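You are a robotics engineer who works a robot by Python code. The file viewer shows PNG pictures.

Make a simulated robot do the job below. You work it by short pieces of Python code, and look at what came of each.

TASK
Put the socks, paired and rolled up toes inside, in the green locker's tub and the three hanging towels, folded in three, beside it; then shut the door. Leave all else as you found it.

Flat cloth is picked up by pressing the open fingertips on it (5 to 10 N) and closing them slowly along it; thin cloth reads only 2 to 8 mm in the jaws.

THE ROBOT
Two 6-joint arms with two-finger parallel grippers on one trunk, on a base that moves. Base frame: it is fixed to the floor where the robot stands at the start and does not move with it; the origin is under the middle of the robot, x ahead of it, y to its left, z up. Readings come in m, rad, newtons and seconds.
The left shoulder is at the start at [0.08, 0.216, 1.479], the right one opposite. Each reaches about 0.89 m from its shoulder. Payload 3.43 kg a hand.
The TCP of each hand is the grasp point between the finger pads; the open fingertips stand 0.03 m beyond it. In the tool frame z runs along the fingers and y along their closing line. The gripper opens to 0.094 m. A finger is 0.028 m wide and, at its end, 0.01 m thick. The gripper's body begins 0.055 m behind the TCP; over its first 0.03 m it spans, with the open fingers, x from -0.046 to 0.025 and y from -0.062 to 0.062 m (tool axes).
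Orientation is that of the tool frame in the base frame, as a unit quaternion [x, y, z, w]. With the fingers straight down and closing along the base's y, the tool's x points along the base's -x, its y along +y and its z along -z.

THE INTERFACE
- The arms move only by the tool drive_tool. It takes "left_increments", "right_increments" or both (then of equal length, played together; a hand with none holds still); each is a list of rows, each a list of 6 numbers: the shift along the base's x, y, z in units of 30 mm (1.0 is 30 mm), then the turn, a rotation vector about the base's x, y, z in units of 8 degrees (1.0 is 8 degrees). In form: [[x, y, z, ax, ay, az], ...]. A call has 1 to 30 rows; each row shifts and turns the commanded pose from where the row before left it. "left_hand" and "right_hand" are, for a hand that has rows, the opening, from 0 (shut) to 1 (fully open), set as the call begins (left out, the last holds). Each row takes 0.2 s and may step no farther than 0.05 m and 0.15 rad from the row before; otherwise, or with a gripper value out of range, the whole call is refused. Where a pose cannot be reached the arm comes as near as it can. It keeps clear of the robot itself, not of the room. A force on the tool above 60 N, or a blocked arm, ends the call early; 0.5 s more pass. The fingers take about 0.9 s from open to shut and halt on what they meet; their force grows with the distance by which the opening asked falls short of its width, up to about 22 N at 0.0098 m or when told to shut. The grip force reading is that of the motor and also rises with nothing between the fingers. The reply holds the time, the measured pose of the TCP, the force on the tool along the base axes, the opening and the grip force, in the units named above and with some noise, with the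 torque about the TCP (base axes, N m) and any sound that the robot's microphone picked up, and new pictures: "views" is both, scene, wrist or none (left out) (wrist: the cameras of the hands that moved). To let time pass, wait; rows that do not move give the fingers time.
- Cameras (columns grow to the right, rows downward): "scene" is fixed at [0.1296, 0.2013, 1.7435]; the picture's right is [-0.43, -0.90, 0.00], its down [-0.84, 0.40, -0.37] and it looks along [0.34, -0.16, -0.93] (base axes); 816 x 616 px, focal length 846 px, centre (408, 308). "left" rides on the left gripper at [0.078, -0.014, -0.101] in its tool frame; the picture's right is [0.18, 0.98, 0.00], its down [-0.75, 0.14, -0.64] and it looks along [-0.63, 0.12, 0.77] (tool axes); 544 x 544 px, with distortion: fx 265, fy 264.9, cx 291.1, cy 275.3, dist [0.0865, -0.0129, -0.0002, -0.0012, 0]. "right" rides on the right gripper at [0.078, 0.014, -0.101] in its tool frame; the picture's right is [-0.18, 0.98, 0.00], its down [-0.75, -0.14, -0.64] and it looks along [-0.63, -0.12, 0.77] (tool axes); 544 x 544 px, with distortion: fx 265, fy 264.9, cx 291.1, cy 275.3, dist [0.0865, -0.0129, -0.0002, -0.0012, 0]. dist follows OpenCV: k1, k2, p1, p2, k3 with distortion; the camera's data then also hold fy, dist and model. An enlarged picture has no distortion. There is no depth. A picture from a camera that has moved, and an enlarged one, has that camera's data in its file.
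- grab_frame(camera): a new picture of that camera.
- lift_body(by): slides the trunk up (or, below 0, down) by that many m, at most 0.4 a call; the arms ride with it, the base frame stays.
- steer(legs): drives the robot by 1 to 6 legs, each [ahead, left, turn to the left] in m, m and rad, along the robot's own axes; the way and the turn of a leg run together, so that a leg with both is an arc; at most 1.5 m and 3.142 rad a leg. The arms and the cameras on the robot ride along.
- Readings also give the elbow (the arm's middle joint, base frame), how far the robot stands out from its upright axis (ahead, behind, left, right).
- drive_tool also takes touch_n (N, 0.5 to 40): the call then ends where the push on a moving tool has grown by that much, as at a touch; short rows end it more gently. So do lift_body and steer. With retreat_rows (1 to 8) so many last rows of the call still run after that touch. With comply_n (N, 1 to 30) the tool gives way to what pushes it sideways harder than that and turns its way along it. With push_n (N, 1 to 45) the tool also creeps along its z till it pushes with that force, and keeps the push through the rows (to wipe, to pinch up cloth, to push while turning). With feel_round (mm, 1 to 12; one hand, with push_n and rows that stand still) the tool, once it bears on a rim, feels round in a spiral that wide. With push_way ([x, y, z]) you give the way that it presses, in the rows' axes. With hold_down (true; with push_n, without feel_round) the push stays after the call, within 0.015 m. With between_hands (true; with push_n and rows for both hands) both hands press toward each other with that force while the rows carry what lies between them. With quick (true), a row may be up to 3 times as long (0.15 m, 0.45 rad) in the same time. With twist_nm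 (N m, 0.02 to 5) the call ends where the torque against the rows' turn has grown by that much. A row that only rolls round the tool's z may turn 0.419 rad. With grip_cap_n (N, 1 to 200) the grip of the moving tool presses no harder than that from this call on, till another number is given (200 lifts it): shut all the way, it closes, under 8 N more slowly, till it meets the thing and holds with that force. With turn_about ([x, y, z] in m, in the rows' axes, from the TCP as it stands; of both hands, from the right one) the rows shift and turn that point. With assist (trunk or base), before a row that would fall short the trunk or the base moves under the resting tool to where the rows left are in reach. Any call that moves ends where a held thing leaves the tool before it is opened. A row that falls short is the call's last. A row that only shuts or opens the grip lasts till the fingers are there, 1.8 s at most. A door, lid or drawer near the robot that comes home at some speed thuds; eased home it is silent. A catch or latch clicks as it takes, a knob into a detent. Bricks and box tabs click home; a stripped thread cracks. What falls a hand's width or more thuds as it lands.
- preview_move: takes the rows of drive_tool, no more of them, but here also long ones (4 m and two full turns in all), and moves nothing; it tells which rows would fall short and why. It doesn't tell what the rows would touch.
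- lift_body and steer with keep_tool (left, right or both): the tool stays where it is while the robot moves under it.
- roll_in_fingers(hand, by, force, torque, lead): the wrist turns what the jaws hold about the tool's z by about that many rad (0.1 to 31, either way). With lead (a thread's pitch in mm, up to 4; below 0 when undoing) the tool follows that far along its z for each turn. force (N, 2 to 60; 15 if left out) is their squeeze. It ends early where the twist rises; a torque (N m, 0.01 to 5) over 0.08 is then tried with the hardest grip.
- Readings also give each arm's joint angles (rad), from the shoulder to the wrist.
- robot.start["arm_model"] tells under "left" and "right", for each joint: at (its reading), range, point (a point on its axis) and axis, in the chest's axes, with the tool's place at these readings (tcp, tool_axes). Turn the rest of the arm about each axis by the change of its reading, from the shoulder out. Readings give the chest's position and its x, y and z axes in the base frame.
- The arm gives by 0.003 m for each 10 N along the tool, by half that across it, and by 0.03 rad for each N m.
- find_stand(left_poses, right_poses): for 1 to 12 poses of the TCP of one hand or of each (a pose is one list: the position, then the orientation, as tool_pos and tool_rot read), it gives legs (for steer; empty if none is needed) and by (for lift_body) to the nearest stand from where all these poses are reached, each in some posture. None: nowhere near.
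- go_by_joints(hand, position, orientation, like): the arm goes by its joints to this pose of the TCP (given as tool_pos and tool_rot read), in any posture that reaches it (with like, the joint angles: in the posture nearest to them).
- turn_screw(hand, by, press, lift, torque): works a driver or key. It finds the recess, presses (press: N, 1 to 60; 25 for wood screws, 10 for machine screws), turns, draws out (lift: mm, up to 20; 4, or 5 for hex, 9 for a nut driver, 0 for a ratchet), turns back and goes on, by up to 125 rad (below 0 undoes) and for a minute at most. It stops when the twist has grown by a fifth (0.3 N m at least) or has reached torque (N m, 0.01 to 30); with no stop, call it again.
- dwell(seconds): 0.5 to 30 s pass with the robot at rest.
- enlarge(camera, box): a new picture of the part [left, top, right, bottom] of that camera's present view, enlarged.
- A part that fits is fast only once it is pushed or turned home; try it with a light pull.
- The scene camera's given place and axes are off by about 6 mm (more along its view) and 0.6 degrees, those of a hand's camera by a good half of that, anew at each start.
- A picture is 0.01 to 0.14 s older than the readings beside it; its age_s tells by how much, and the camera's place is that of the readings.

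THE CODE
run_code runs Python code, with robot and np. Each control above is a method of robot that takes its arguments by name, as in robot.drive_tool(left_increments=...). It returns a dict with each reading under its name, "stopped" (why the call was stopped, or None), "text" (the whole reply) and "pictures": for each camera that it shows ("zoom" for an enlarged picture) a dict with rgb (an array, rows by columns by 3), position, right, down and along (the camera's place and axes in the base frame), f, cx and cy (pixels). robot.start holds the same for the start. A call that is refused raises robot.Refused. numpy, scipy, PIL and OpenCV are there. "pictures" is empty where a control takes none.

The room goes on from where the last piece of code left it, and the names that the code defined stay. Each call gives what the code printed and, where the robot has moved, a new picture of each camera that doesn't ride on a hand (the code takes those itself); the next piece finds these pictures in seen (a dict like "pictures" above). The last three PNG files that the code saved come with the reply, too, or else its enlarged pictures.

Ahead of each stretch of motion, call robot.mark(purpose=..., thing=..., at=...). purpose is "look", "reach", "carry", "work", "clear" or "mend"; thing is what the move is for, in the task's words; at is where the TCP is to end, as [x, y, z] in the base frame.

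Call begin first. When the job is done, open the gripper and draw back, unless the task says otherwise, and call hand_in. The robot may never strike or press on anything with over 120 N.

Request:
begin()

```text
The code runs in /workdir/runs/start0.
clock: 0.0
left_tool_pos: [0.37, 0.3331, 1.0]
left_tool_rot: [-0.001, 1.0, 0.0, 0.001]
left_ft_force: [0.0, 0.0, 0.0]
left_ft_torque: [0.0, 0.0, 0.0]
left_gripper_width: 0.094
left_grip_force: 0.0
left_joint angles: [0.386, -0.086, 0.0, 2.061, 0.0, -1.972, -0.384]
left_elbow: [0.085, 0.218, 1.114]
right_tool_pos: [0.3186, -0.005, 0.9995]
right_tool_rot: [0.002, 1.0, 0.0, -0.001]
right_ft_force: [0.0, 0.0, 0.0]
right_ft_torque: [0.0, 0.0, 0.0]
right_gripper_width: 0.094
right_grip_force: 0.0
right_joint angles: [-0.723, -0.07, 0.0, 2.044, 0.002, -1.974, 0.726]
right_elbow: [0.089, -0.208, 1.114]
trunk travel left (down, up): [-0.81, 0.03]
robot x, y, heading: [0.0004, -0.0013, -0.005]
stands out: [0.42, 0.33, 0.4, 0.31]
chest position: [0.0002, 0.0001, 1.4784]
chest axes: [[1.0, 0.0, -0.0001], [0.0, 1.0, -0.0001], [0.0001, 0.0001, 1.0]]
at 0 s; pictures: scene
```

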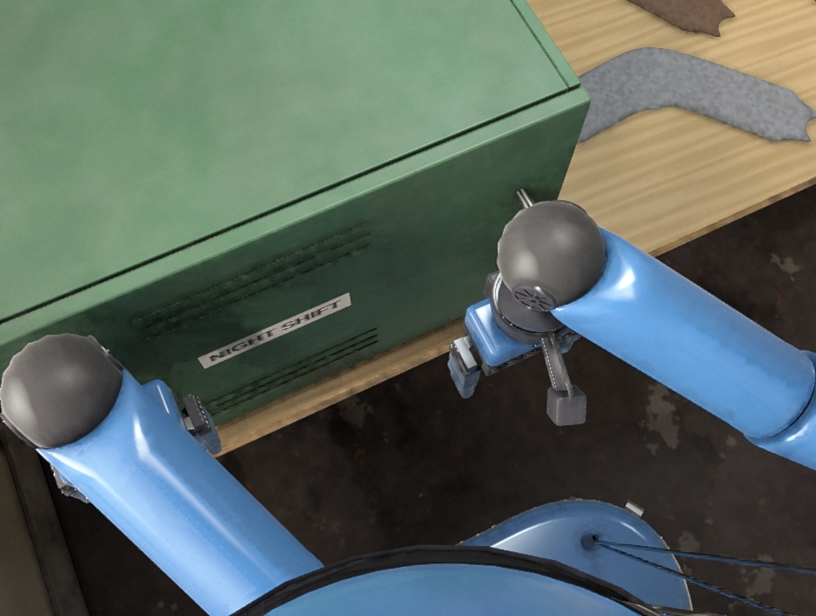

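```python
import json
from PIL import Image
print({k:(v if k not in('pictures',) else None) for k,v in robot.start.items() if k!='text'})
for c in ['left','right','scene']:
    r=robot.grab_frame(camera=c)
    p=r['pictures'][c]
    print(c,{k:v for k,v in p.items() if k!='rgb'})
    Image.fromarray(p['rgb']).save(f'{c}.png')
print([m for m in dir(robot) if not m.startswith('_')])
```

```text
{'stopped': None, 'clock': 0.0, 'left_tool_pos': [0.37, 0.3331, 1.0], 'left_tool_rot': [-0.001, 1.0, 0.0, 0.001], 'left_ft_force': [0.0, 0.0, 0.0], 'left_ft_torque': [0.0, 0.0, 0.0], 'left_gripper_width': 0.094, 'left_grip_force': 0.0, 'left_joint angles': [0.386, -0.086, 0.0, 2.061, 0.0, -1.972, -0.384], 'left_elbow': [0.085, 0.218, 1.114], 'right_tool_pos': [0.3186, -0.005, 0.9995], 'right_tool_rot': [0.002, 1.0, 0.0, -0.001], 'right_ft_force': [0.0, 0.0, 0.0], 'right_ft_torque': [0.0, 0.0, 0.0], 'right_gripper_width': 0.094, 'right_grip_force': 0.0, 'right_joint angles': [-0.723, -0.07, 0.0, 2.044, 0.002, -1.974, 0.726], 'right_elbow': [0.089, -0.208, 1.114], 'trunk travel left (down, up)': [-0.81, 0.03], 'robot x, y, heading': [0.0004, -0.0013, -0.005], 'stands out': [0.42, 0.33, 0.4, 0.31], 'chest position': [0.0002, 0.0001, 1.4784], 'chest axes': [[1.0, 0.0, -0.0001], [0.0, 1.0, -0.0001], [0.0001, 0.0001, 1.0]], 'pictures': None, 'arm_model': {'left': {'at': [0.38554, -0.08587, 0.0, 2.06123, 0.00087, -1.97309, -0.38397], 'range': [[-1.8675, 1.8675], [-1.15192, 2.16421], [0.0, 0.0], [0.03491, 2.56563], [-2.86234, 2.86234], [-2.00713, 2.00713], [-3.00197, 3.00197]], 'point': [[0.0798, 0.2155, 0.1021], [0.0798, 0.2156, 0.0002], [0.0712, 0.2121, -0.1081], [0.0852, 0.2177, -0.364], [0.1853, 0.2583, -0.3581], [0.3692, 0.333, -0.2731], [0.3694, 0.333, -0.3431]], 'axis': [[-0.0001, -0.0001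, 1.0], [0.376, -0.9266, 0.0], [0.0, 0.0, 0.0], [0.376, -0.9266, 0.0], [-0.8518, -0.3457, -0.3937], [0.3757, -0.9267, 0.0007], [-0.0025, -0.0002, 1.0]], 'slides': [False, False, False, False, False, False, False], 'tcp': [0.3697, 0.333, -0.4781], 'tool_axes': [[-1.0, -0.0013, -0.0025], [-0.0013, 1.0, 0.0002], [0.0025, 0.0002, -1.0]]}, 'right': {'at': [-0.72274, -0.07034, 0.0, 2.04326, 0.00105, -1.97327, 0.72606], 'range': [[-1.8675, 1.8675], [-1.15192, 2.16421], [0.0, 0.0], [0.03491, 2.56563], [-2.86234, 2.86234], [-2.00713, 2.00713], [-3.00197, 3.00197]], 'point': [[0.0798, -0.2157, 0.1021], [0.0798, -0.2157, 0.0002], [0.0741, -0.2208, -0.1083], [0.0884, -0.2081, -0.3639], [0.1694, -0.1367, -0.3582], [0.3185, -0.0052, -0.2736], [0.3184, -0.0052, -0.3436]], 'axis': [[0.0001, 0.0001, -1.0], [0.6615, -0.75, 0.0001], [0.0, 0.0, 0.0], [0.6615, -0.75, 0.0001], [0.6901, 0.6086, 0.3916], [0.6618, -0.7497, -0.0009], [-0.0007, 0.0006, -1.0]], 'slides': [False, False, False, False, False, False, False], 'tcp': [0.3183, -0.0051, -0.4786], 'tool_axes': [[-1.0, 0.0028, 0.0007], [0.0028, 1.0, 0.0006], [-0.0007, 0.0006, -1.0]]}}}
left {'position': array([0.2913, 0.3178, 1.1005]), 'right': array([-1.859e-01,  9.826e-01,  3.000e-04]), 'down': array([0.7511, 0.1419, 0.6448]), 'along': array([ 0.6335,  0.1201, -0.7644]), 'f': 265.0, 'cx': 291.1, 'cy': 275.3, 'fy': 264.9, 'dist': array([ 0.0865, -0.0129, -0.0002, -0.0012,  0.    ]), 'model': 'radial', 'age_s': 0.036}
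right {'position': array([0.2412, 0.0114, 1.0988]), 'right': array([0.1859, 0.9826, 0.0016]), 'down': array([ 0.7532, -0.1435,  0.6419]), 'along': array([ 0.631 , -0.1181, -0.7668]), 'f': 265.0, 'cx': 291.1, 'cy': 275.3, 'fy': 264.9, 'dist': array([ 0.0865, -0.0129, -0.0002, -0.0012,  0.    ]), 'model': 'radial', 'age_s': 0.03}
scene {'position': array([0.1296, 0.2013, 1.7435]), 'right': array([-0.4299, -0.9029,  0.    ]), 'down': array([-0.8378,  0.3989, -0.3728]), 'along': array([ 0.3366, -0.1603, -0.9279]), 'f': 846.2, 'cx': 408.0, 'cy': 308.0, 'age_s': 0.034}
['Refused', 'start']
at 0 s; pictures: left.png, right.png, scene.png
```

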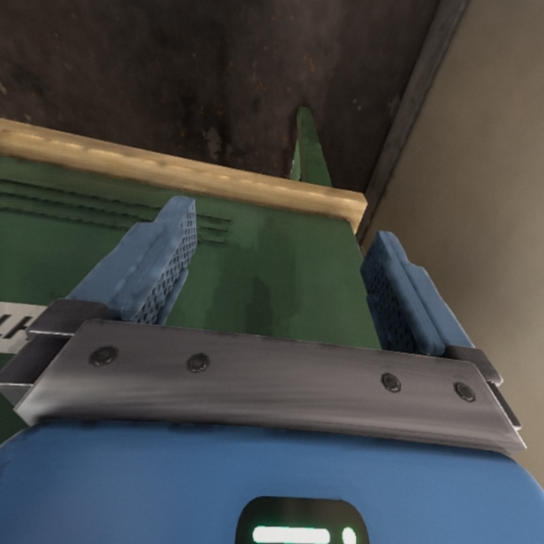

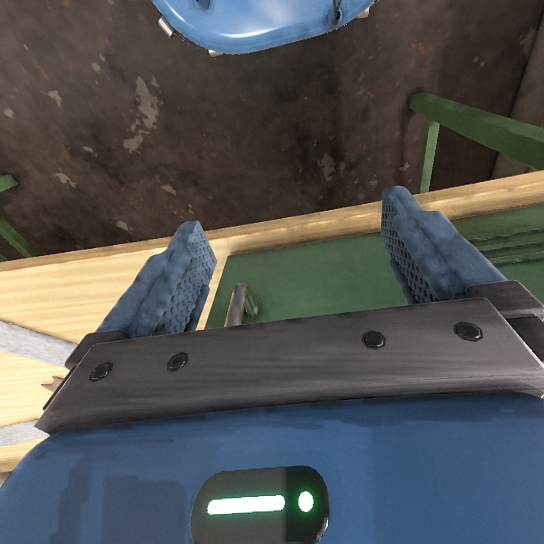

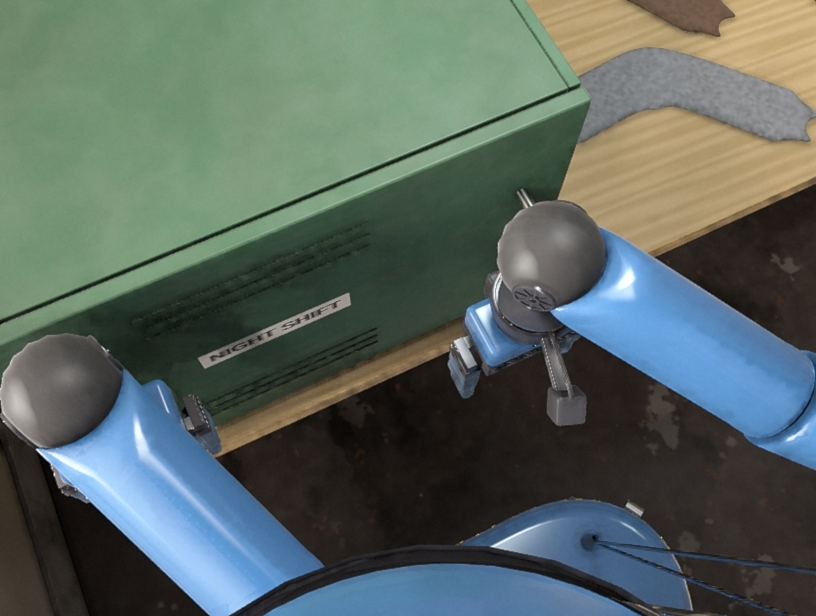

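```python
import cv2
from scipy.spatial.transform import Rotation as Rot
np.set_printoptions(precision=4,suppress=True,linewidth=150)
def grab(c,save=None):
    p=robot.grab_frame(camera=c)['pictures'][c]
    if save: Image.fromarray(p['rgb']).save(save)
    return p
def ray(p,u,v):
    if 'dist' in p and p.get('dist') is not None:
        K=np.array([[p['f'],0,p['cx']],[0,p.get('fy',p['f']),p['cy']],[0,0,1]])
        x,y=cv2.undistortPointsIter(np.array([[[u,v]]],float),K,np.array(p['dist'],float),None,None,(3,100,1e-9))[0,0]
    else:
        x=(u-p['cx'])/p['f']; y=(v-p['cy'])/p['f']
    d=np.array(p['right'])*x+np.array(p['down'])*y+np.array(p['along'])
    return np.array(p['position'],float),d/np.linalg.norm(d)
def onz(p,u,v,z):
    o,d=ray(p,u,v); return o+d*(z-o[2])/d[2]
def onplane(p,u,v,n,c):
    o,d=ray(p,u,v); n=np.array(n,float); return o+d*(c-o@n)/(d@n)
def tri(*obs):
    A=np.zeros((3,3));b=np.zeros(3);rs=[]
    for p,u,v in obs:
        o,d=ray(p,u,v);M=np.eye(3)-np.outer(d,d);A+=M;b+=M@o;rs.append((o,M))
    X=np.linalg.solve(A,b)
    return X,[round(float(np.linalg.norm(M@(X-o))),4) for o,M in rs]
def proj(p,X):
    X=np.atleast_2d(np.array(X,float))-p['position']
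    x=X@np.array(p['right']);y=X@np.array(p['down']);z=X@np.array(p['along'])
    x=x/z;y=y/z
    if 'dist' in p and p.get('dist') is not None:
        k1,k2,p1,p2,k3=p['dist'];r2=x*x+y*y;s=1+k1*r2+k2*r2**2+k3*r2**3
        x,y=x*s+2*p1*x*y+p2*(r2+2*x*x),y*s+p1*(r2+2*y*y)+2*p2*x*y
    return np.stack([p['f']*x+p['cx'],p.get('fy',p['f'])*y+p['cy']],1)
S0=grab('scene');L0=grab('left');R0=grab('right')
def lineplane(p,a,b):
    o,d1=ray(p,*a);_,d2=ray(p,*b);n=np.cross(d1,d2);n/=np.linalg.norm(n);return n,n@o
def line2(A,B):
    d=np.cross(A[0],B[0]);d/=np.linalg.norm(d)
    X=np.linalg.solve(np.array([A[0],B[0],[0,1,0]]),[A[1],B[1],0]);return X,d
print('table edge',line2(lineplane(S0,(222,455),(816,184)),lineplane(R0,(0,266),(544,175))))
print('door lower right', tri((R0,228,256),(S0,548,250)))
for z in (0.7,0.75,0.8,0.85): print(z,onz(S0,222,455,z),onz(S0,816,184,z),onz(R0,0,266,z),onz(R0,544,175,z),onz(L0,365,195,z),onz(R0,228,256,z),onz(L0,352,222,z))
robot.enlarge(camera='scene',box=[430,60,690,280]);
```

```text
table edge (array([0.4028, 0.    , 0.7952]), array([-0.0053,  0.9999,  0.0142]))
door lower right (array([ 0.5042, -0.1727,  0.6983]), [0.0155, 0.0155])
0.7 [0.4298 0.3143 0.7   ] [ 0.4308 -0.5803  0.7   ] [ 0.4521 -0.5512  0.7   ] [0.4542 0.3377 0.7   ] [0.441  0.4635 0.7   ] [ 0.5022 -0.1554  0.7   ] [0.4891 0.4595 0.7   ]
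0.75 [0.4154 0.3088 0.75  ] [ 0.4164 -0.5428  0.75  ] [ 0.4257 -0.4807  0.75  ] [0.4275 0.2968 0.75  ] [0.4223 0.4453 0.75  ] [ 0.4695 -0.1345  0.75  ] [0.4644 0.4418 0.75  ]
0.8 [0.401  0.3034 0.8   ] [ 0.402  -0.5054  0.8   ] [ 0.3992 -0.4101  0.8   ] [0.4008 0.2559 0.8   ] [0.4036 0.4271 0.8   ] [ 0.4367 -0.1135  0.8   ] [0.4397 0.4241 0.8   ]
0.85 [0.3866 0.298  0.85  ] [ 0.3875 -0.4679  0.85  ] [ 0.3728 -0.3396  0.85  ] [0.3741 0.215  0.85  ] [0.3849 0.4089 0.85  ] [ 0.404  -0.0926  0.85  ] [0.415  0.4064 0.85  ]
at 0 s; pictures: 008_zoom.png
```

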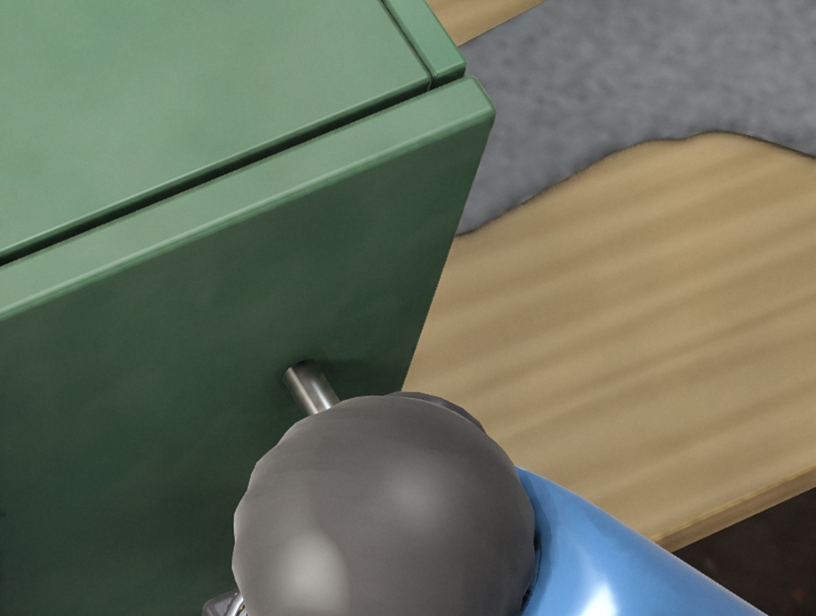

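```python
print('door top right',onplane(S0,588,97,[1,0,0],0.437),onplane(S0,0,347,[1,0,0],0.437))
print('wall',onz(L0,440,0,0),onz(L0,365,195,0), onz(S0,0,410,0),onz(S0,75,600,0))
print('handle top standoff',onplane(S0,526,192,[1,0,0],0.437),'lower',onplane(R0,253,310,[1,0,0],0.437))
print('base',onz(S0,575,500,0.25),onz(S0,690,590,0.25))
r=robot.enlarge(camera='right',box=[150,200,330,380]);
r=robot.enlarge(camera='right',box=[0,150,220,480]);
r=robot.enlarge(camera='scene',box=[560,0,816,190]);
```

```text
door top right [ 0.437  -0.1046  1.1782] [0.437  0.3798 1.1685]
wall [0.1454 0.7117 0.    ] [0.7025 0.7182 0.    ] [0.9233 0.7804 0.    ] [0.4872 0.7503 0.    ]
handle top standoff [ 0.437  -0.0664  1.0551] lower [ 0.437  -0.0659  0.9084]
base [ 0.2206 -0.1645  0.25  ] [ 0.0077 -0.2647  0.25  ]
at 0 s; pictures: 009_zoom.png, 010_zoom.png, 011_zoom.png
```

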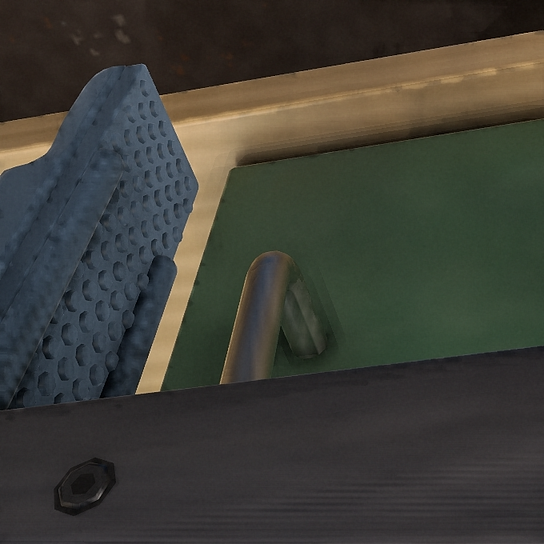

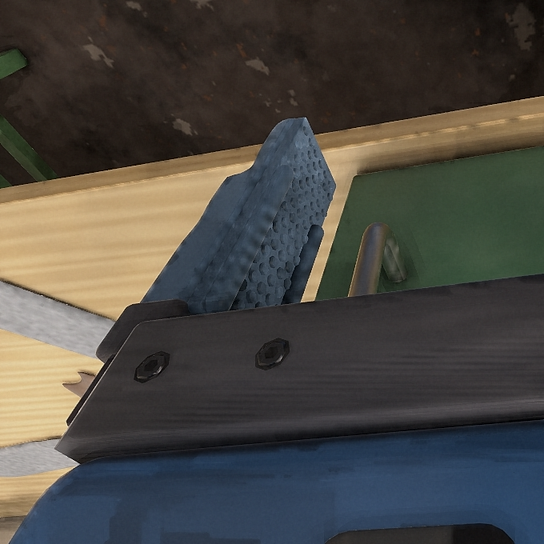

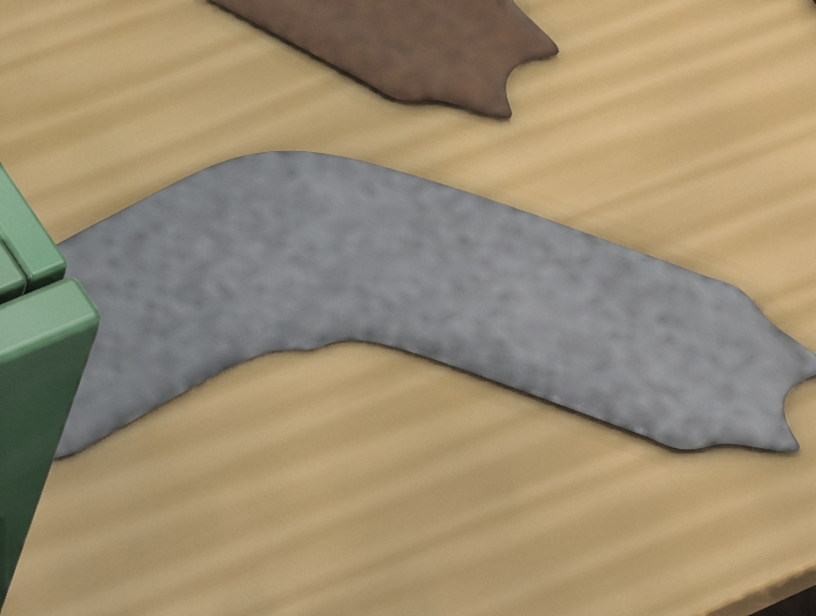

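```python
def show(r,keys=None):
    ks=['stopped','clock','left_tool_pos','left_tool_rot','left_ft_force','left_gripper_width','left_grip_force','right_tool_pos','right_tool_rot','right_ft_force','right_gripper_width','right_grip_force','robot x, y, heading','trunk travel left (down, up)']
    for k in (keys or ks):
        if k in r: print(k,r[k])
robot.mark(purpose='look',thing='socks and towels',at=[0.27,-0.167,1.0])
r=robot.steer(legs=[[-0.10,-0.50,0]]); print(r['text'])
S1=r['pictures']['scene'];L1=grab('left','left.png');R1=grab('right','right.png')
print({k:v for k,v in S1.items() if k!='rgb'})
```

```text
clock: 4.0
left_tool_pos: [0.2676, -0.1617, 1.0004]
left_tool_rot: [0.003, 1.0, 0.0, 0.002]
left_ft_force: [0.3, 0.2, -1.4]
left_ft_torque: [0.12, 0.04, 0.04]
left_gripper_width: 0.094
left_grip_force: 0.0
left_joint angles: [0.386, -0.086, 0.0, 2.061, 0.0, -1.974, -0.384]
left_elbow: [-0.017, -0.275, 1.114]
right_tool_pos: [0.2141, -0.4995, 0.9997]
right_tool_rot: [0.004, 1.0, 0.001, 0.0]
right_ft_force: [-0.4, 0.9, 1.4]
right_ft_torque: [-0.12, -0.01, -0.02]
right_gripper_width: 0.094
right_grip_force: 0.0
right_joint angles: [-0.723, -0.07, 0.0, 2.044, 0.002, -1.974, 0.726]
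right_elbow: [-0.017, -0.701, 1.114]
trunk travel left (down, up): [-0.81, 0.03]
robot x, y, heading: [-0.1033, -0.4922, -0.01]
stands out: [0.42, 0.38, 0.39, 0.34]
chest position: [-0.1045, -0.4927, 1.4784]
chest axes: [[1.0, -0.0063, 0.0004], [0.0063, 1.0, 0.0006], [-0.0004, -0.0006, 1.0]]
{'position': array([0.1296, 0.2013, 1.7435]), 'right': array([-0.4299, -0.9029,  0.    ]), 'down': array([-0.8378,  0.3989, -0.3728]), 'along': array([ 0.3366, -0.1603, -0.9279]), 'f': 846.2, 'cx': 408.0, 'cy': 308.0, 'age_s': 0.046}
at 4 s; pictures: scene, left.png, right.png
```

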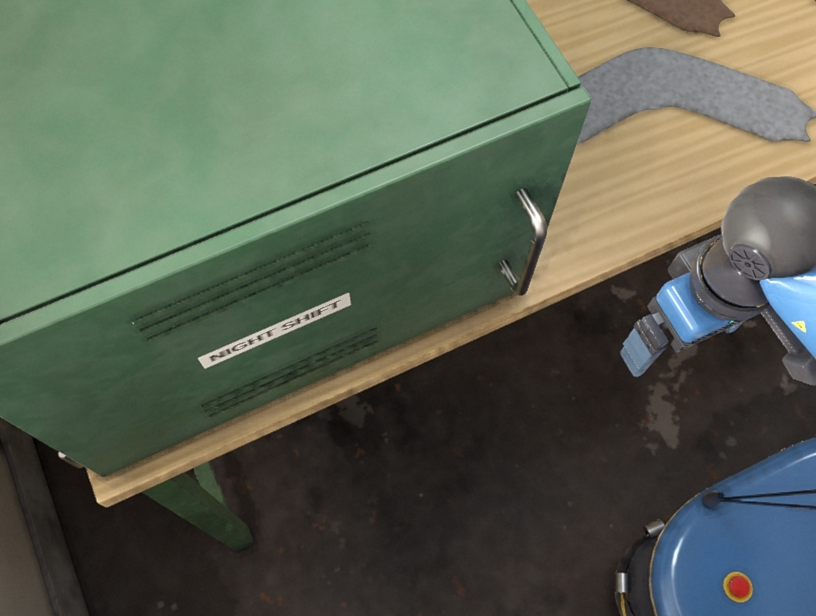

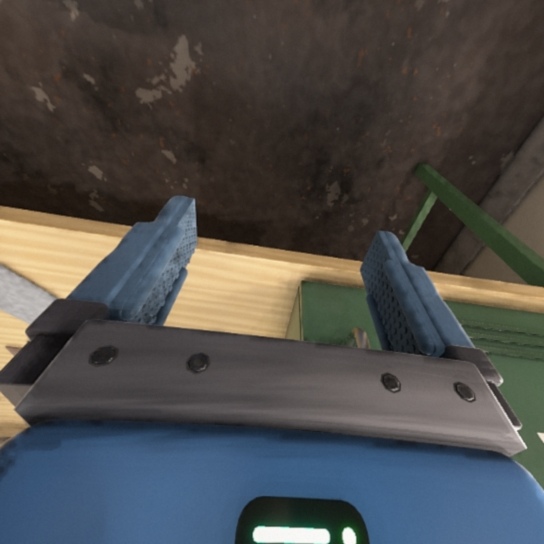

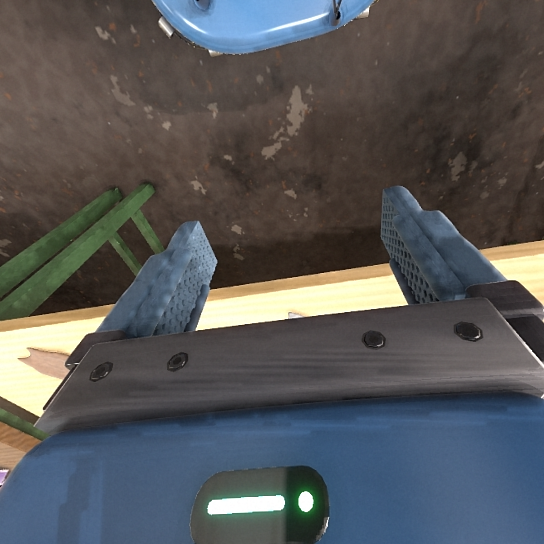

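```python
ST={'r':r}
def upd(r):
    ST['r']=r; return r
def pos(h): return np.array(ST['r'][h+'_tool_pos'],float)
def rot(h): return Rot.from_quat(ST['r'][h+'_tool_rot'])
RD=Rot.from_quat([0,1,0,0])
def ori(yaw=0,pitch=0,roll=0):
    # fingers down; pitch>0 swings the fingers forward (to +x); yaw about base z; roll about the tool's z
    return Rot.from_euler('z',yaw,degrees=True)*Rot.from_euler('y',-pitch,degrees=True)*RD*Rot.from_euler('z',roll,degrees=True)
def seg(p0,R0,p1,R1,step=0.04,astep=0.12,n=None):
    dp=np.array(p1,float)-p0; rv=(R1*R0.inv()).as_rotvec()
    if n is None: n=max(1,int(np.ceil(max(np.linalg.norm(dp)/step,np.linalg.norm(rv)/astep))))
    return [(p0+dp*(i+1)/n,Rot.from_rotvec(rv*(i+1)/n)*R0) for i in range(n)]
def torows(p0,R0,poses):
    rows=[]
    for p,R in poses:
        rows.append([float(x) for x in np.r_[(np.array(p)-p0)/0.03,(R*R0.inv()).as_rotvec()/np.radians(8)]]);p0=np.array(p);R0=R
    return rows
def path(h,wps,step=0.04,astep=0.12):
    p,R=pos(h),rot(h);out=[]
    for w in wps:
        p1=np.array(w[0],float);R1=w[1] if len(w)>1 and w[1] is not None else R
        out+=seg(p,R,p1,R1,w[2] if len(w)>2 else step,astep);p,R=p1,R1
    return torows(pos(h),rot(h),out)
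def pad(a,b):
    n=max(len(a),len(b));return a+[[0]*6]*(n-len(a)),b+[[0]*6]*(n-len(b))
def brief(r,hs=('left','right')):
    print('t',r['clock'],'stopped:',r['stopped'],'base',r.get('robot x, y, heading'),'trunk',r.get('trunk travel left (down, up)'))
    for h in hs: print(' ',h,r[h+'_tool_pos'],r[h+'_tool_rot'],'F',r[h+'_ft_force'],'w',r[h+'_gripper_width'],'g',r[h+'_grip_force'],'q',r[h+'_joint angles'],'elb',r[h+'_elbow'])
    known=('clock','left_','right_','trunk travel','robot x','stands out','chest ')
    ex=[l for l in r['text'].split('\n') if not l.startswith(known)]
    if ex: print('  ',ex)
def pv(h,wps,**k):
    print(robot.preview_move(**{h+'_increments':path(h,wps,**k)})['text'])
pv('right',[([0.36,-0.72,1.33],ori(-15,40))])
pv('right',[([0.36,-0.72,1.40],ori(-15,45))])
```

```text
right hand would fall short: row 1, 2, 3, 4, 5, 6, 7, 8, 9, 10, 11 (row 1: joint 5 at its end (1 is at the shoulder); short by 0.007 m and 0.0 rad; no clear posture reaches the last pose from here; it does with the base -0.141 m ahead and 0.141 to the left; it does with the tool turned by [-0.367, -0.279, -0.244] rad about the base axes; with assist the robot looks for a place from which the rows are in reach)
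right hand would fall short: row 1, 2, 3, 4, 5, 6, 7, 8, 9, 10, 11, 12 (row 1: joint 5 at its end (1 is at the shoulder); short by 0.012 m and 0.017 rad; no clear posture reaches the last pose from here; it does with the base -0.2 m ahead and 0.0 to the left; with assist the robot looks for a place from which the rows are in reach)
at 4 s; pictures: scene
```

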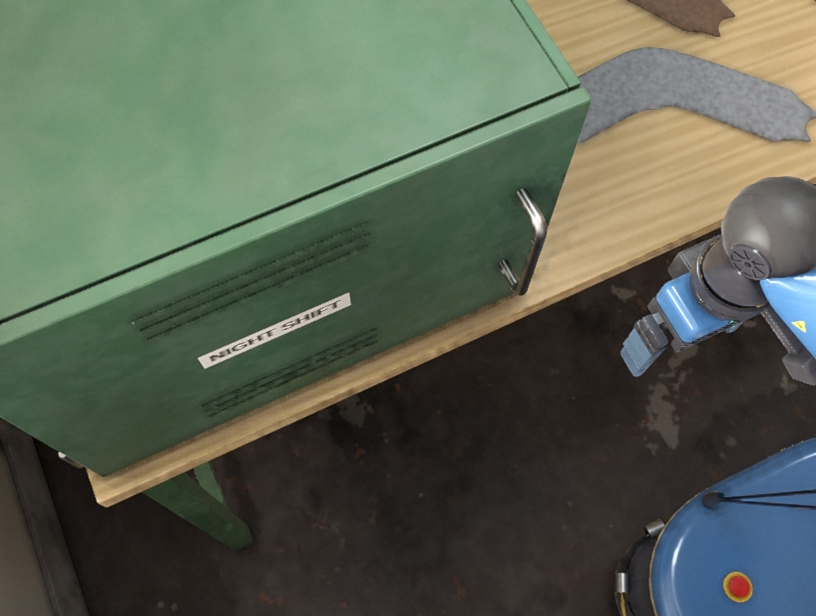

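```python
AM=robot.start['arm_model']
def fk(h,q,full=False):
    m=AM[h];T=np.eye(4);pts=[];axs=[]
    for i in range(7):
        a=np.array(m['axis'][i],float);p=np.array(m['point'][i],float)
        pts.append(T[:3,:3]@p+T[:3,3]);axs.append(T[:3,:3]@a)
        if i==2: continue
        R=cv2.Rodrigues(a/np.linalg.norm(a)*(q[i]-m['at'][i]))[0];M=np.eye(4);M[:3,:3]=R;M[:3,3]=p-R@p;T=T@M
    P=T[:3,:3]@np.array(m['tcp'])+T[:3,3];R=T[:3,:3]@np.array(m['tool_axes']).T
    return (P,R,np.array(pts),np.array(axs)) if full else (P,R)
IDX=[0,1,3,4,5,6]
def chest(r=None):
    r=r or ST['r'];return np.array(r['chest position'],float),np.array(r['chest axes'],float).T
def mkchest(x,y,th,z=1.4784): return np.array([x,y,z],float),Rot.from_euler('z',th).as_matrix()
def ik(h,p,R,q0,ch=None,it=60,clip=True):
    cp,cR=ch or chest();p=cR.T@(np.array(p,float)-cp);Rm=cR.T@R.as_matrix();q=np.array(q0,float);rg=np.array(AM[h]['range'])
    for k in range(it):
        P,Rc,pts,axs=fk(h,q,True)
        e=np.r_[p-P,0.3*cv2.Rodrigues(Rm@Rc.T)[0].ravel()]
        if np.linalg.norm(e)<2e-4: break
        J=np.array([np.r_[np.cross(axs[i],P-pts[i]),0.3*axs[i]] for i in IDX]).T
        dq=J.T@np.linalg.solve(J@J.T+1e-4*np.eye(6),e);dq*=min(1,0.3/max(1e-9,np.abs(dq).max()))
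        q[IDX]+=dq
        if clip:q=np.clip(q,rg[:,0],rg[:,1])
    return q,np.linalg.norm(e)
def qs(h): return np.array(ST['r'][h+'_joint angles'],float)
def margin(h,q):
    rg=np.array(AM[h]['range']);m=np.minimum(q-rg[:,0],rg[:,1]-q)[IDX];return m.min(),IDX[m.argmin()]
def chk(h,wps,ch=None,q0=None,start=None,verbose=True):
    q=qs(h) if q0 is None else q0
    p,R=start if start else (pos(h),rot(h));worst=0
    ch=ch or chest()
    for w in wps:
        p1=np.array(w[0],float);R1=w[1] if len(w)>1 and w[1] is not None else R
        mm=(9,0);ee=0;dq=0
        for pp,RR in seg(p,R,p1,R1):
            qn,e=ik(h,pp,RR,q,ch);dq=max(dq,np.abs(qn-q).max());q=qn;ee=max(ee,e);mm=min(mm,margin(h,q))
        p,R=p1,R1;worst=max(worst,ee)
        if verbose:
            pts=fk(h,q,True)[2]@ch[1].T+ch[0]
            print(h,np.round(p1,3),'err %.4f marg %.2f j%d dq %.2f'%(ee,mm[0],mm[1],dq),'q',np.round(q[IDX],2),'elb',np.round(pts[3],2),'wr',np.round(pts[5],2))
    return q,worst
print(fk('right',qs('right')))
for P,o in [([0.36,-0.72,1.2],ori(-15,45)),([0.42,-0.72,1.25],ori(-15,45)),([0.45,-0.72,1.3],ori(-15,50)),([0.40,-0.72,1.28],ori(-15,55))]:
    chk('right',[(P,o)])
```

```text
(array([ 0.3182, -0.0048, -0.4783]), array([[-1.    ,  0.0021, -0.001 ],
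       [ 0.0021,  1.    ,  0.0015],
       [ 0.001 ,  0.0015, -1.    ]]))
right [ 0.36 -0.72  1.2 ] err 0.0000 marg 0.02 j5 dq 0.09 q [-0.11 -0.03  2.52 -0.26 -1.73  0.22] elb [-0.   -0.71  1.12] wr [ 0.22 -0.68  1.35]
right [ 0.42 -0.72  1.25] err 0.0052 marg 0.00 j5 dq 0.08 q [-0.09  0.24  2.4  -0.26 -1.87  0.17] elb [ 0.09 -0.7   1.13] wr [ 0.28 -0.68  1.4 ]
right [ 0.45 -0.72  1.3 ] err 0.0157 marg 0.00 j5 dq 0.07 q [-0.1   0.37  2.36 -0.28 -1.88  0.14] elb [ 0.14 -0.69  1.15] wr [ 0.3  -0.68  1.43]
right [ 0.4  -0.72  1.28] err 0.0003 marg 0.00 j5 dq 0.09 q [-0.13  0.16  2.53 -0.32 -1.76  0.16] elb [ 0.07 -0.7   1.13] wr [ 0.24 -0.68  1.4 ]
at 4 s; pictures: none, as the robot has not moved
```

```python
def go(L=None,R=None,lh=None,rh=None,step=0.04,astep=0.12,quiet=False,**k):
    a=path('left',L,step,astep) if L else None;b=path('right',R,step,astep) if R else None
    return play(a,b,lh,rh,quiet,**k)
def play(a,b,lh=None,rh=None,quiet=False,**k):
    if a is not None and b is not None: a,b=pad(a,b)
    n=len(a if a is not None else b)
    nch=int(np.ceil(n/30));sz=int(np.ceil(n/nch))
    for i in range(0,n,sz):
        kw=dict(k)
        if a is not None:
            kw['left_increments']=a[i:i+sz]
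            if lh is not None: kw['left_hand']=lh
        if b is not None:
            kw['right_increments']=b[i:i+sz]
            if rh is not None: kw['right_hand']=rh
        r=upd(robot.drive_tool(**kw))
        if r['stopped']: break
    if not quiet or r['stopped']: brief(r,[h for h,x in(('left',a),('right',b)) if x is not None])
    return r
W=[([0.37,-0.70,1.17],ori(-15,33))]
chk('right',W);pv('right',W)
robot.mark(purpose='look',thing='socks and towels',at=W[0][0])
go(R=W);R2=grab('right');Image.fromarray(R2['rgb'][::-1,::-1]).resize((1088,1088),Image.LANCZOS).save('r.png')
```

```text
right [ 0.37 -0.7   1.17] err 0.0000 marg 0.01 j5 dq 0.08 q [-0.14  0.07  2.39 -0.22 -1.91  0.26] elb [ 0.03 -0.7   1.12] wr [ 0.26 -0.67  1.34]
every row is in reach
t 6.1 stopped: None base [-0.1032, -0.4922, -0.01] trunk [-0.81, 0.03]
  right [0.3711, -0.7002, 1.1701] [0.127, 0.951, -0.037, 0.281] F [-0.6, 0.8, 0.8] w 0.094 g 0.0 q [-0.134, 0.068, 0.0, 2.391, -0.223, -1.913, 0.26] elb [0.036, -0.7, 1.12]
   ["right joints allow a turn about the tool's z of: [2.618, -3.142]"]
at 6 s; pictures: scene, r.png
```

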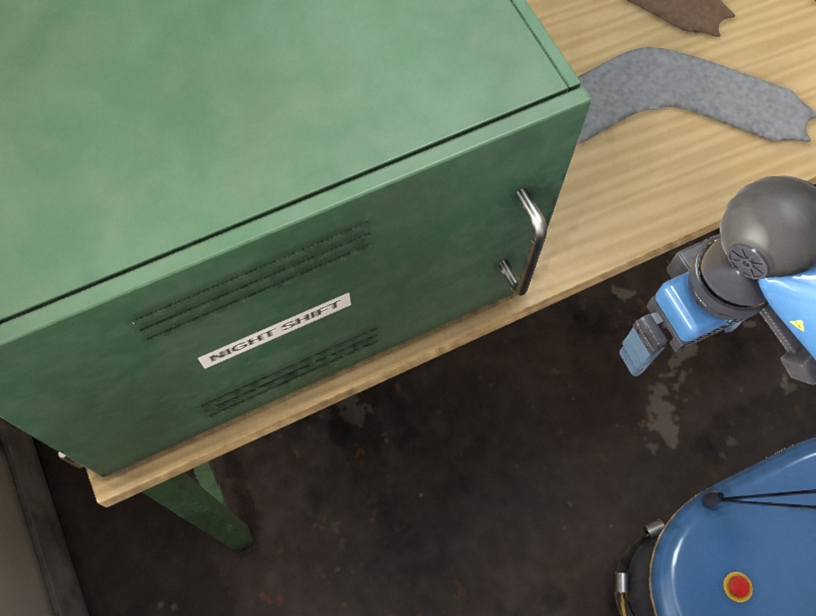

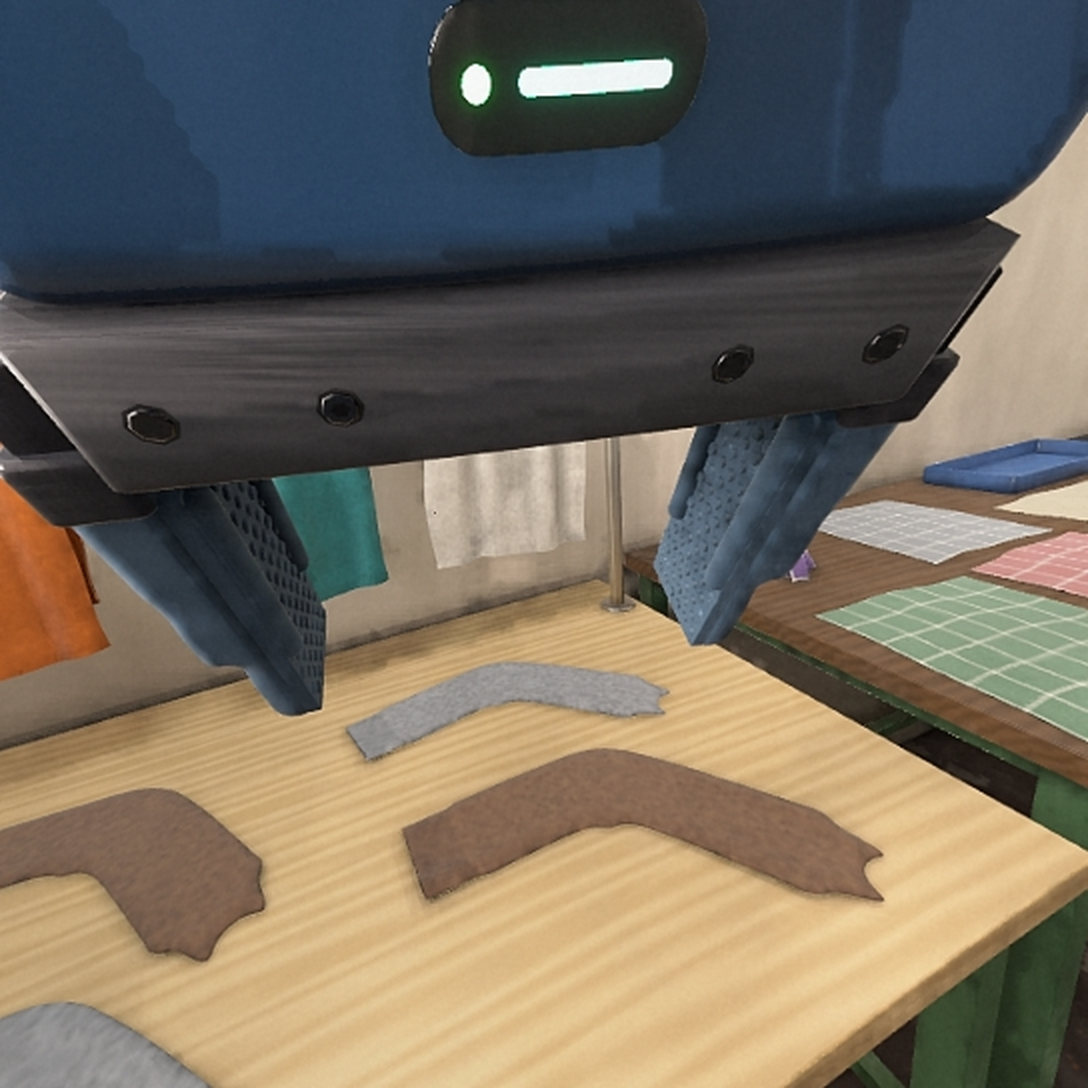

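```python
TZ=0.797
def ortho(p,x0,x1,y0,y1,z=None,s=1000,grid=0.05,lab=True):
    z=TZ if z is None else z
    xs=x1-(np.arange(int((x1-x0)*s))+.5)/s;ys=y1-(np.arange(int((y1-y0)*s))+.5)/s
    X,Y=np.meshgrid(xs,ys,indexing='ij');P=np.stack([X,Y,np.full_like(X,z)],-1).reshape(-1,3)
    uv=proj(p,P);d=(P-p['position']);dep=d@np.array(p['along']);bad=dep<0.55*np.linalg.norm(d,axis=1);uv[bad]=-10
    uv=uv.reshape(X.shape+(2,)).astype(np.float32)
    im=cv2.remap(np.ascontiguousarray(p['rgb']),uv[...,0],uv[...,1],cv2.INTER_CUBIC)
    if grid:
        ov=im.copy()
        for x in np.arange(np.ceil(x0/grid)*grid,x1,grid):
            v=int(round((x1-x)*s));cv2.line(ov,(0,v),(im.shape[1],v),(0,0,255),1)
        for y in np.arange(np.ceil(y0/grid)*grid,y1,grid):
            u=int(round((y1-y)*s));cv2.line(ov,(u,0),(u,im.shape[0]),(0,0,255),1)
        im=cv2.addWeighted(im,.75,ov,.25,0)
        for x in np.arange(np.ceil(x0/grid)*grid,x1,grid): cv2.putText(im,'%.2f'%x,(2,int((x1-x)*s)-2),0,.4,(255,255,255),1)
        for y in np.arange(np.ceil(y0/grid)*grid,y1,grid): cv2.putText(im,'%.2f'%y,(int((y1-y)*s)+1,12),0,.35,(255,255,255),1)
    return im
def sv(im,n): Image.fromarray(im).save(n)
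def flip(p,n,k=2): Image.fromarray(p['rgb'][::-1,::-1]).resize((544*k,544*k),Image.LANCZOS).save(n)
def uf(u,v,k=2): return (543-((u+.5)/k-.5),543-((v+.5)/k-.5))
sv(ortho(R2,0.35,1.3,-1.35,-0.1),'o1.png');sv(ortho(S1,0.35,0.9,-0.7,0),'o2.png')
print('post foot',onz(R2,*uf(617,606),TZ),'corner',onz(R2,*uf(597,578),TZ))
```

```text
post foot [ 0.9694 -1.1395  0.797 ] corner [ 1.0948 -1.1818  0.797 ]
at 6 s; pictures: o1.png, o2.png
```

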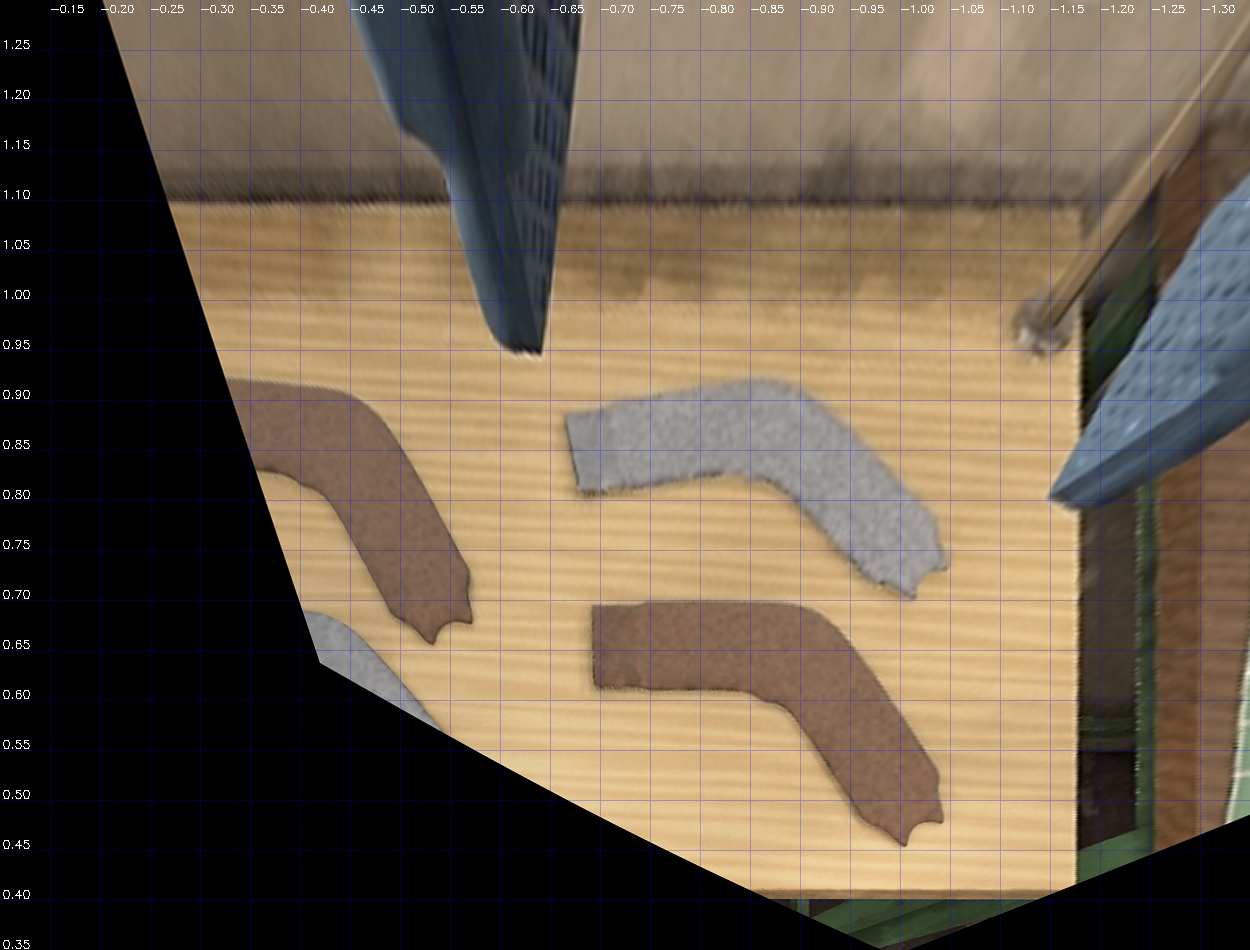

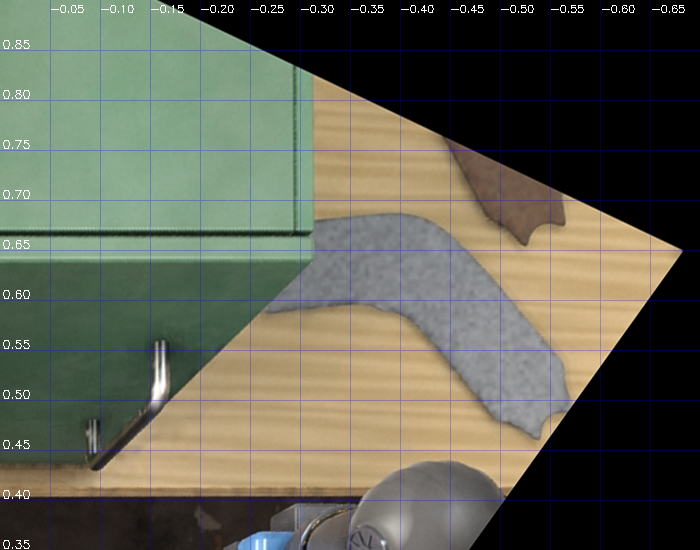

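```python
for u,v in [(440,567),(585,540),(388,580),(325,600),(110,647),(0,680)]: print('towel',onplane(R2,*uf(u,v),[1,0,0],0.96))
print('handle bottom',tri((S1,521,290),(R0,239,288),(L1,358,332)))
print('door bl',onplane(S1,103,474,[1,0,0],0.437),'hinge',onplane(S1,70,459,[1,0,0],0.45),onplane(S1,70,459,[1,0,0],0.44))
Z1=robot.enlarge(camera='scene',box=[460,170,620,320])['pictures']['zoom']
Z2=robot.enlarge(camera='scene',box=[0,390,160,520])['pictures']['zoom']
Z3=robot.enlarge(camera='left',box=[280,250,420,390])['pictures']['zoom']
```

```text
towel [ 0.96   -0.8348  0.9485]
towel [ 0.96   -1.078   0.9346]
towel [ 0.96   -0.7594  0.9481]
towel [ 0.96   -0.6748  0.9419]
towel [ 0.96   -0.4468  0.9499]
towel [ 0.96   -0.3532  0.9435]
handle bottom (array([ 0.3973, -0.0633,  0.9201]), [0.0055, 0.0037, 0.0051])
door bl [0.437 0.43  0.803] hinge [0.45   0.4438 0.8555] [0.44   0.4362 0.8833]
at 6 s; pictures: 023_zoom.png, 024_zoom.png, 025_zoom.png
```

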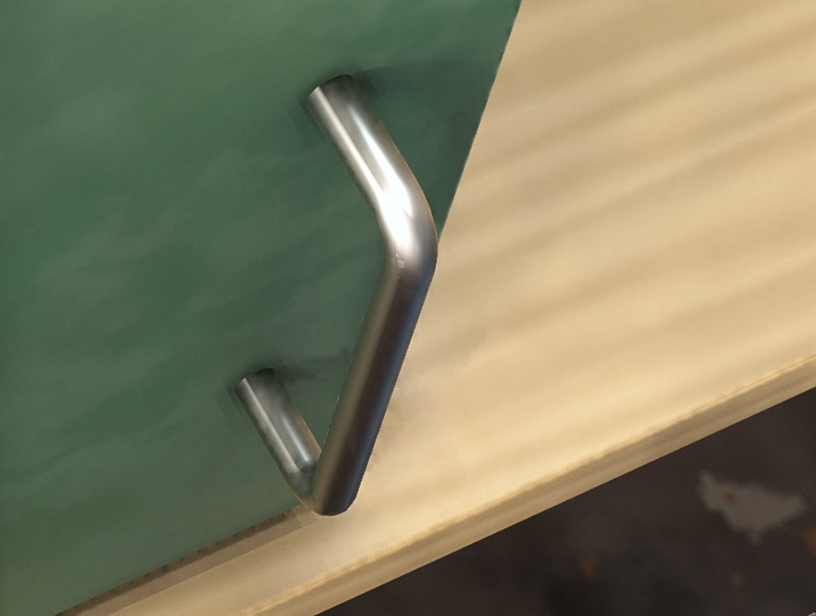

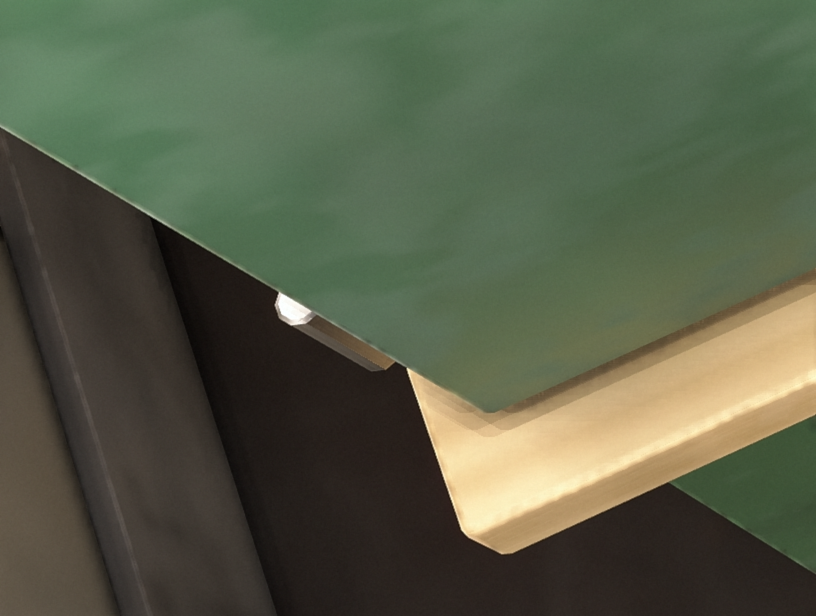

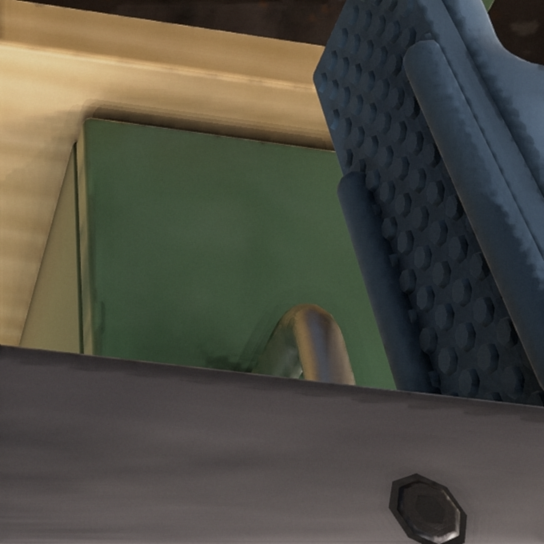

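```python
HG=np.array([0.445,0.438,0]);HB=np.array([0.397,-0.065,0.99])
def door(P,th): return HG+Rot.from_euler('z',-th,degrees=True).apply(np.array(P,float)-HG)
Rh=ori(20,70);zt=Rh.apply([0,0,1])
W=[(HB-0.09*zt,Rh),(HB-0.008*zt,Rh)]+[(door(HB-0.008*zt,t),ori(20-0.0*t,70)) for t in (5,10,15,20,25)]
chk('left',W)
robot.mark(purpose='reach',thing="the green locker's door handle",at=list(HB-0.008*zt))
go(L=W[:1],lh=0.55);L2=grab('left');flip(L2,'l.png')
print(proj(L2,[HB+[0,0,-0.07],HB,HB+[0,0,0.05]]))
```

```text
left [ 0.318 -0.094  1.021] err 0.0002 marg 0.14 j5 dq 0.18 q [ 0.64 -0.44  1.99  0.69 -0.43 -0.74] elb [-0.12 -0.35  1.13] wr [ 0.14 -0.16  1.09]
left [ 0.39  -0.068  0.993] err 0.0000 marg 0.66 j3 dq 0.09 q [ 0.56 -0.22  1.74  0.58 -0.36 -0.63] elb [-0.06 -0.3   1.12] wr [ 0.21 -0.13  1.06]
left [ 0.346 -0.061  0.993] err 0.0000 marg 0.76 j3 dq 0.14 q [ 0.68 -0.31  1.81  0.82 -0.42 -0.89] elb [-0.08 -0.32  1.12] wr [ 0.17 -0.13  1.06]
left [ 0.303 -0.05   0.993] err 0.0000 marg 0.71 j3 dq 0.13 q [ 0.85 -0.37  1.85  1.03 -0.54 -1.14] elb [-0.09 -0.35  1.13] wr [ 0.12 -0.12  1.06]
left [ 0.261 -0.036  0.993] err 0.0000 marg 0.69 j3 dq 0.10 q [ 1.05 -0.41  1.88  1.15 -0.72 -1.31] elb [-0.08 -0.37  1.13] wr [ 0.08 -0.1   1.06]
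left [ 0.22  -0.018  0.993] err 0.0000 marg 0.60 j0 dq 0.11 q [ 1.27 -0.41  1.88  1.21 -0.92 -1.43] elb [-0.06 -0.38  1.13] wr [ 0.04 -0.08  1.06]
left [0.181 0.003 0.993] err 0.0000 marg 0.40 j0 dq 0.10 q [ 1.47 -0.37  1.86  1.22 -1.11 -1.5 ] elb [-0.03 -0.37  1.13] wr [ 0.   -0.06  1.06]
t 7.8 stopped: None base [-0.1032, -0.4922, -0.01] trunk [-0.81, 0.03]
  left [0.291, -0.1298, 1.0097] [-0.066, 0.958, 0.048, 0.276] F [0.0, 0.9, 0.5] w 0.0518 g 0.1 q [0.534, -0.311, 0.0, 2.189, 0.157, -1.33, -0.384] elb [-0.088, -0.315, 1.122]
   ["left hand out of reach, approached as far as the arm can: row 6 (row 6: the arm would meet the robot's body; short by 0.007 m and 0.105 rad)", "left joints allow a turn about the tool's z of: [2.618, -3.316]"]
[[323.8373 224.4246]
 [323.2961 291.1542]
 [323.0788 346.3851]]
at 8 s; pictures: scene, l.png
```

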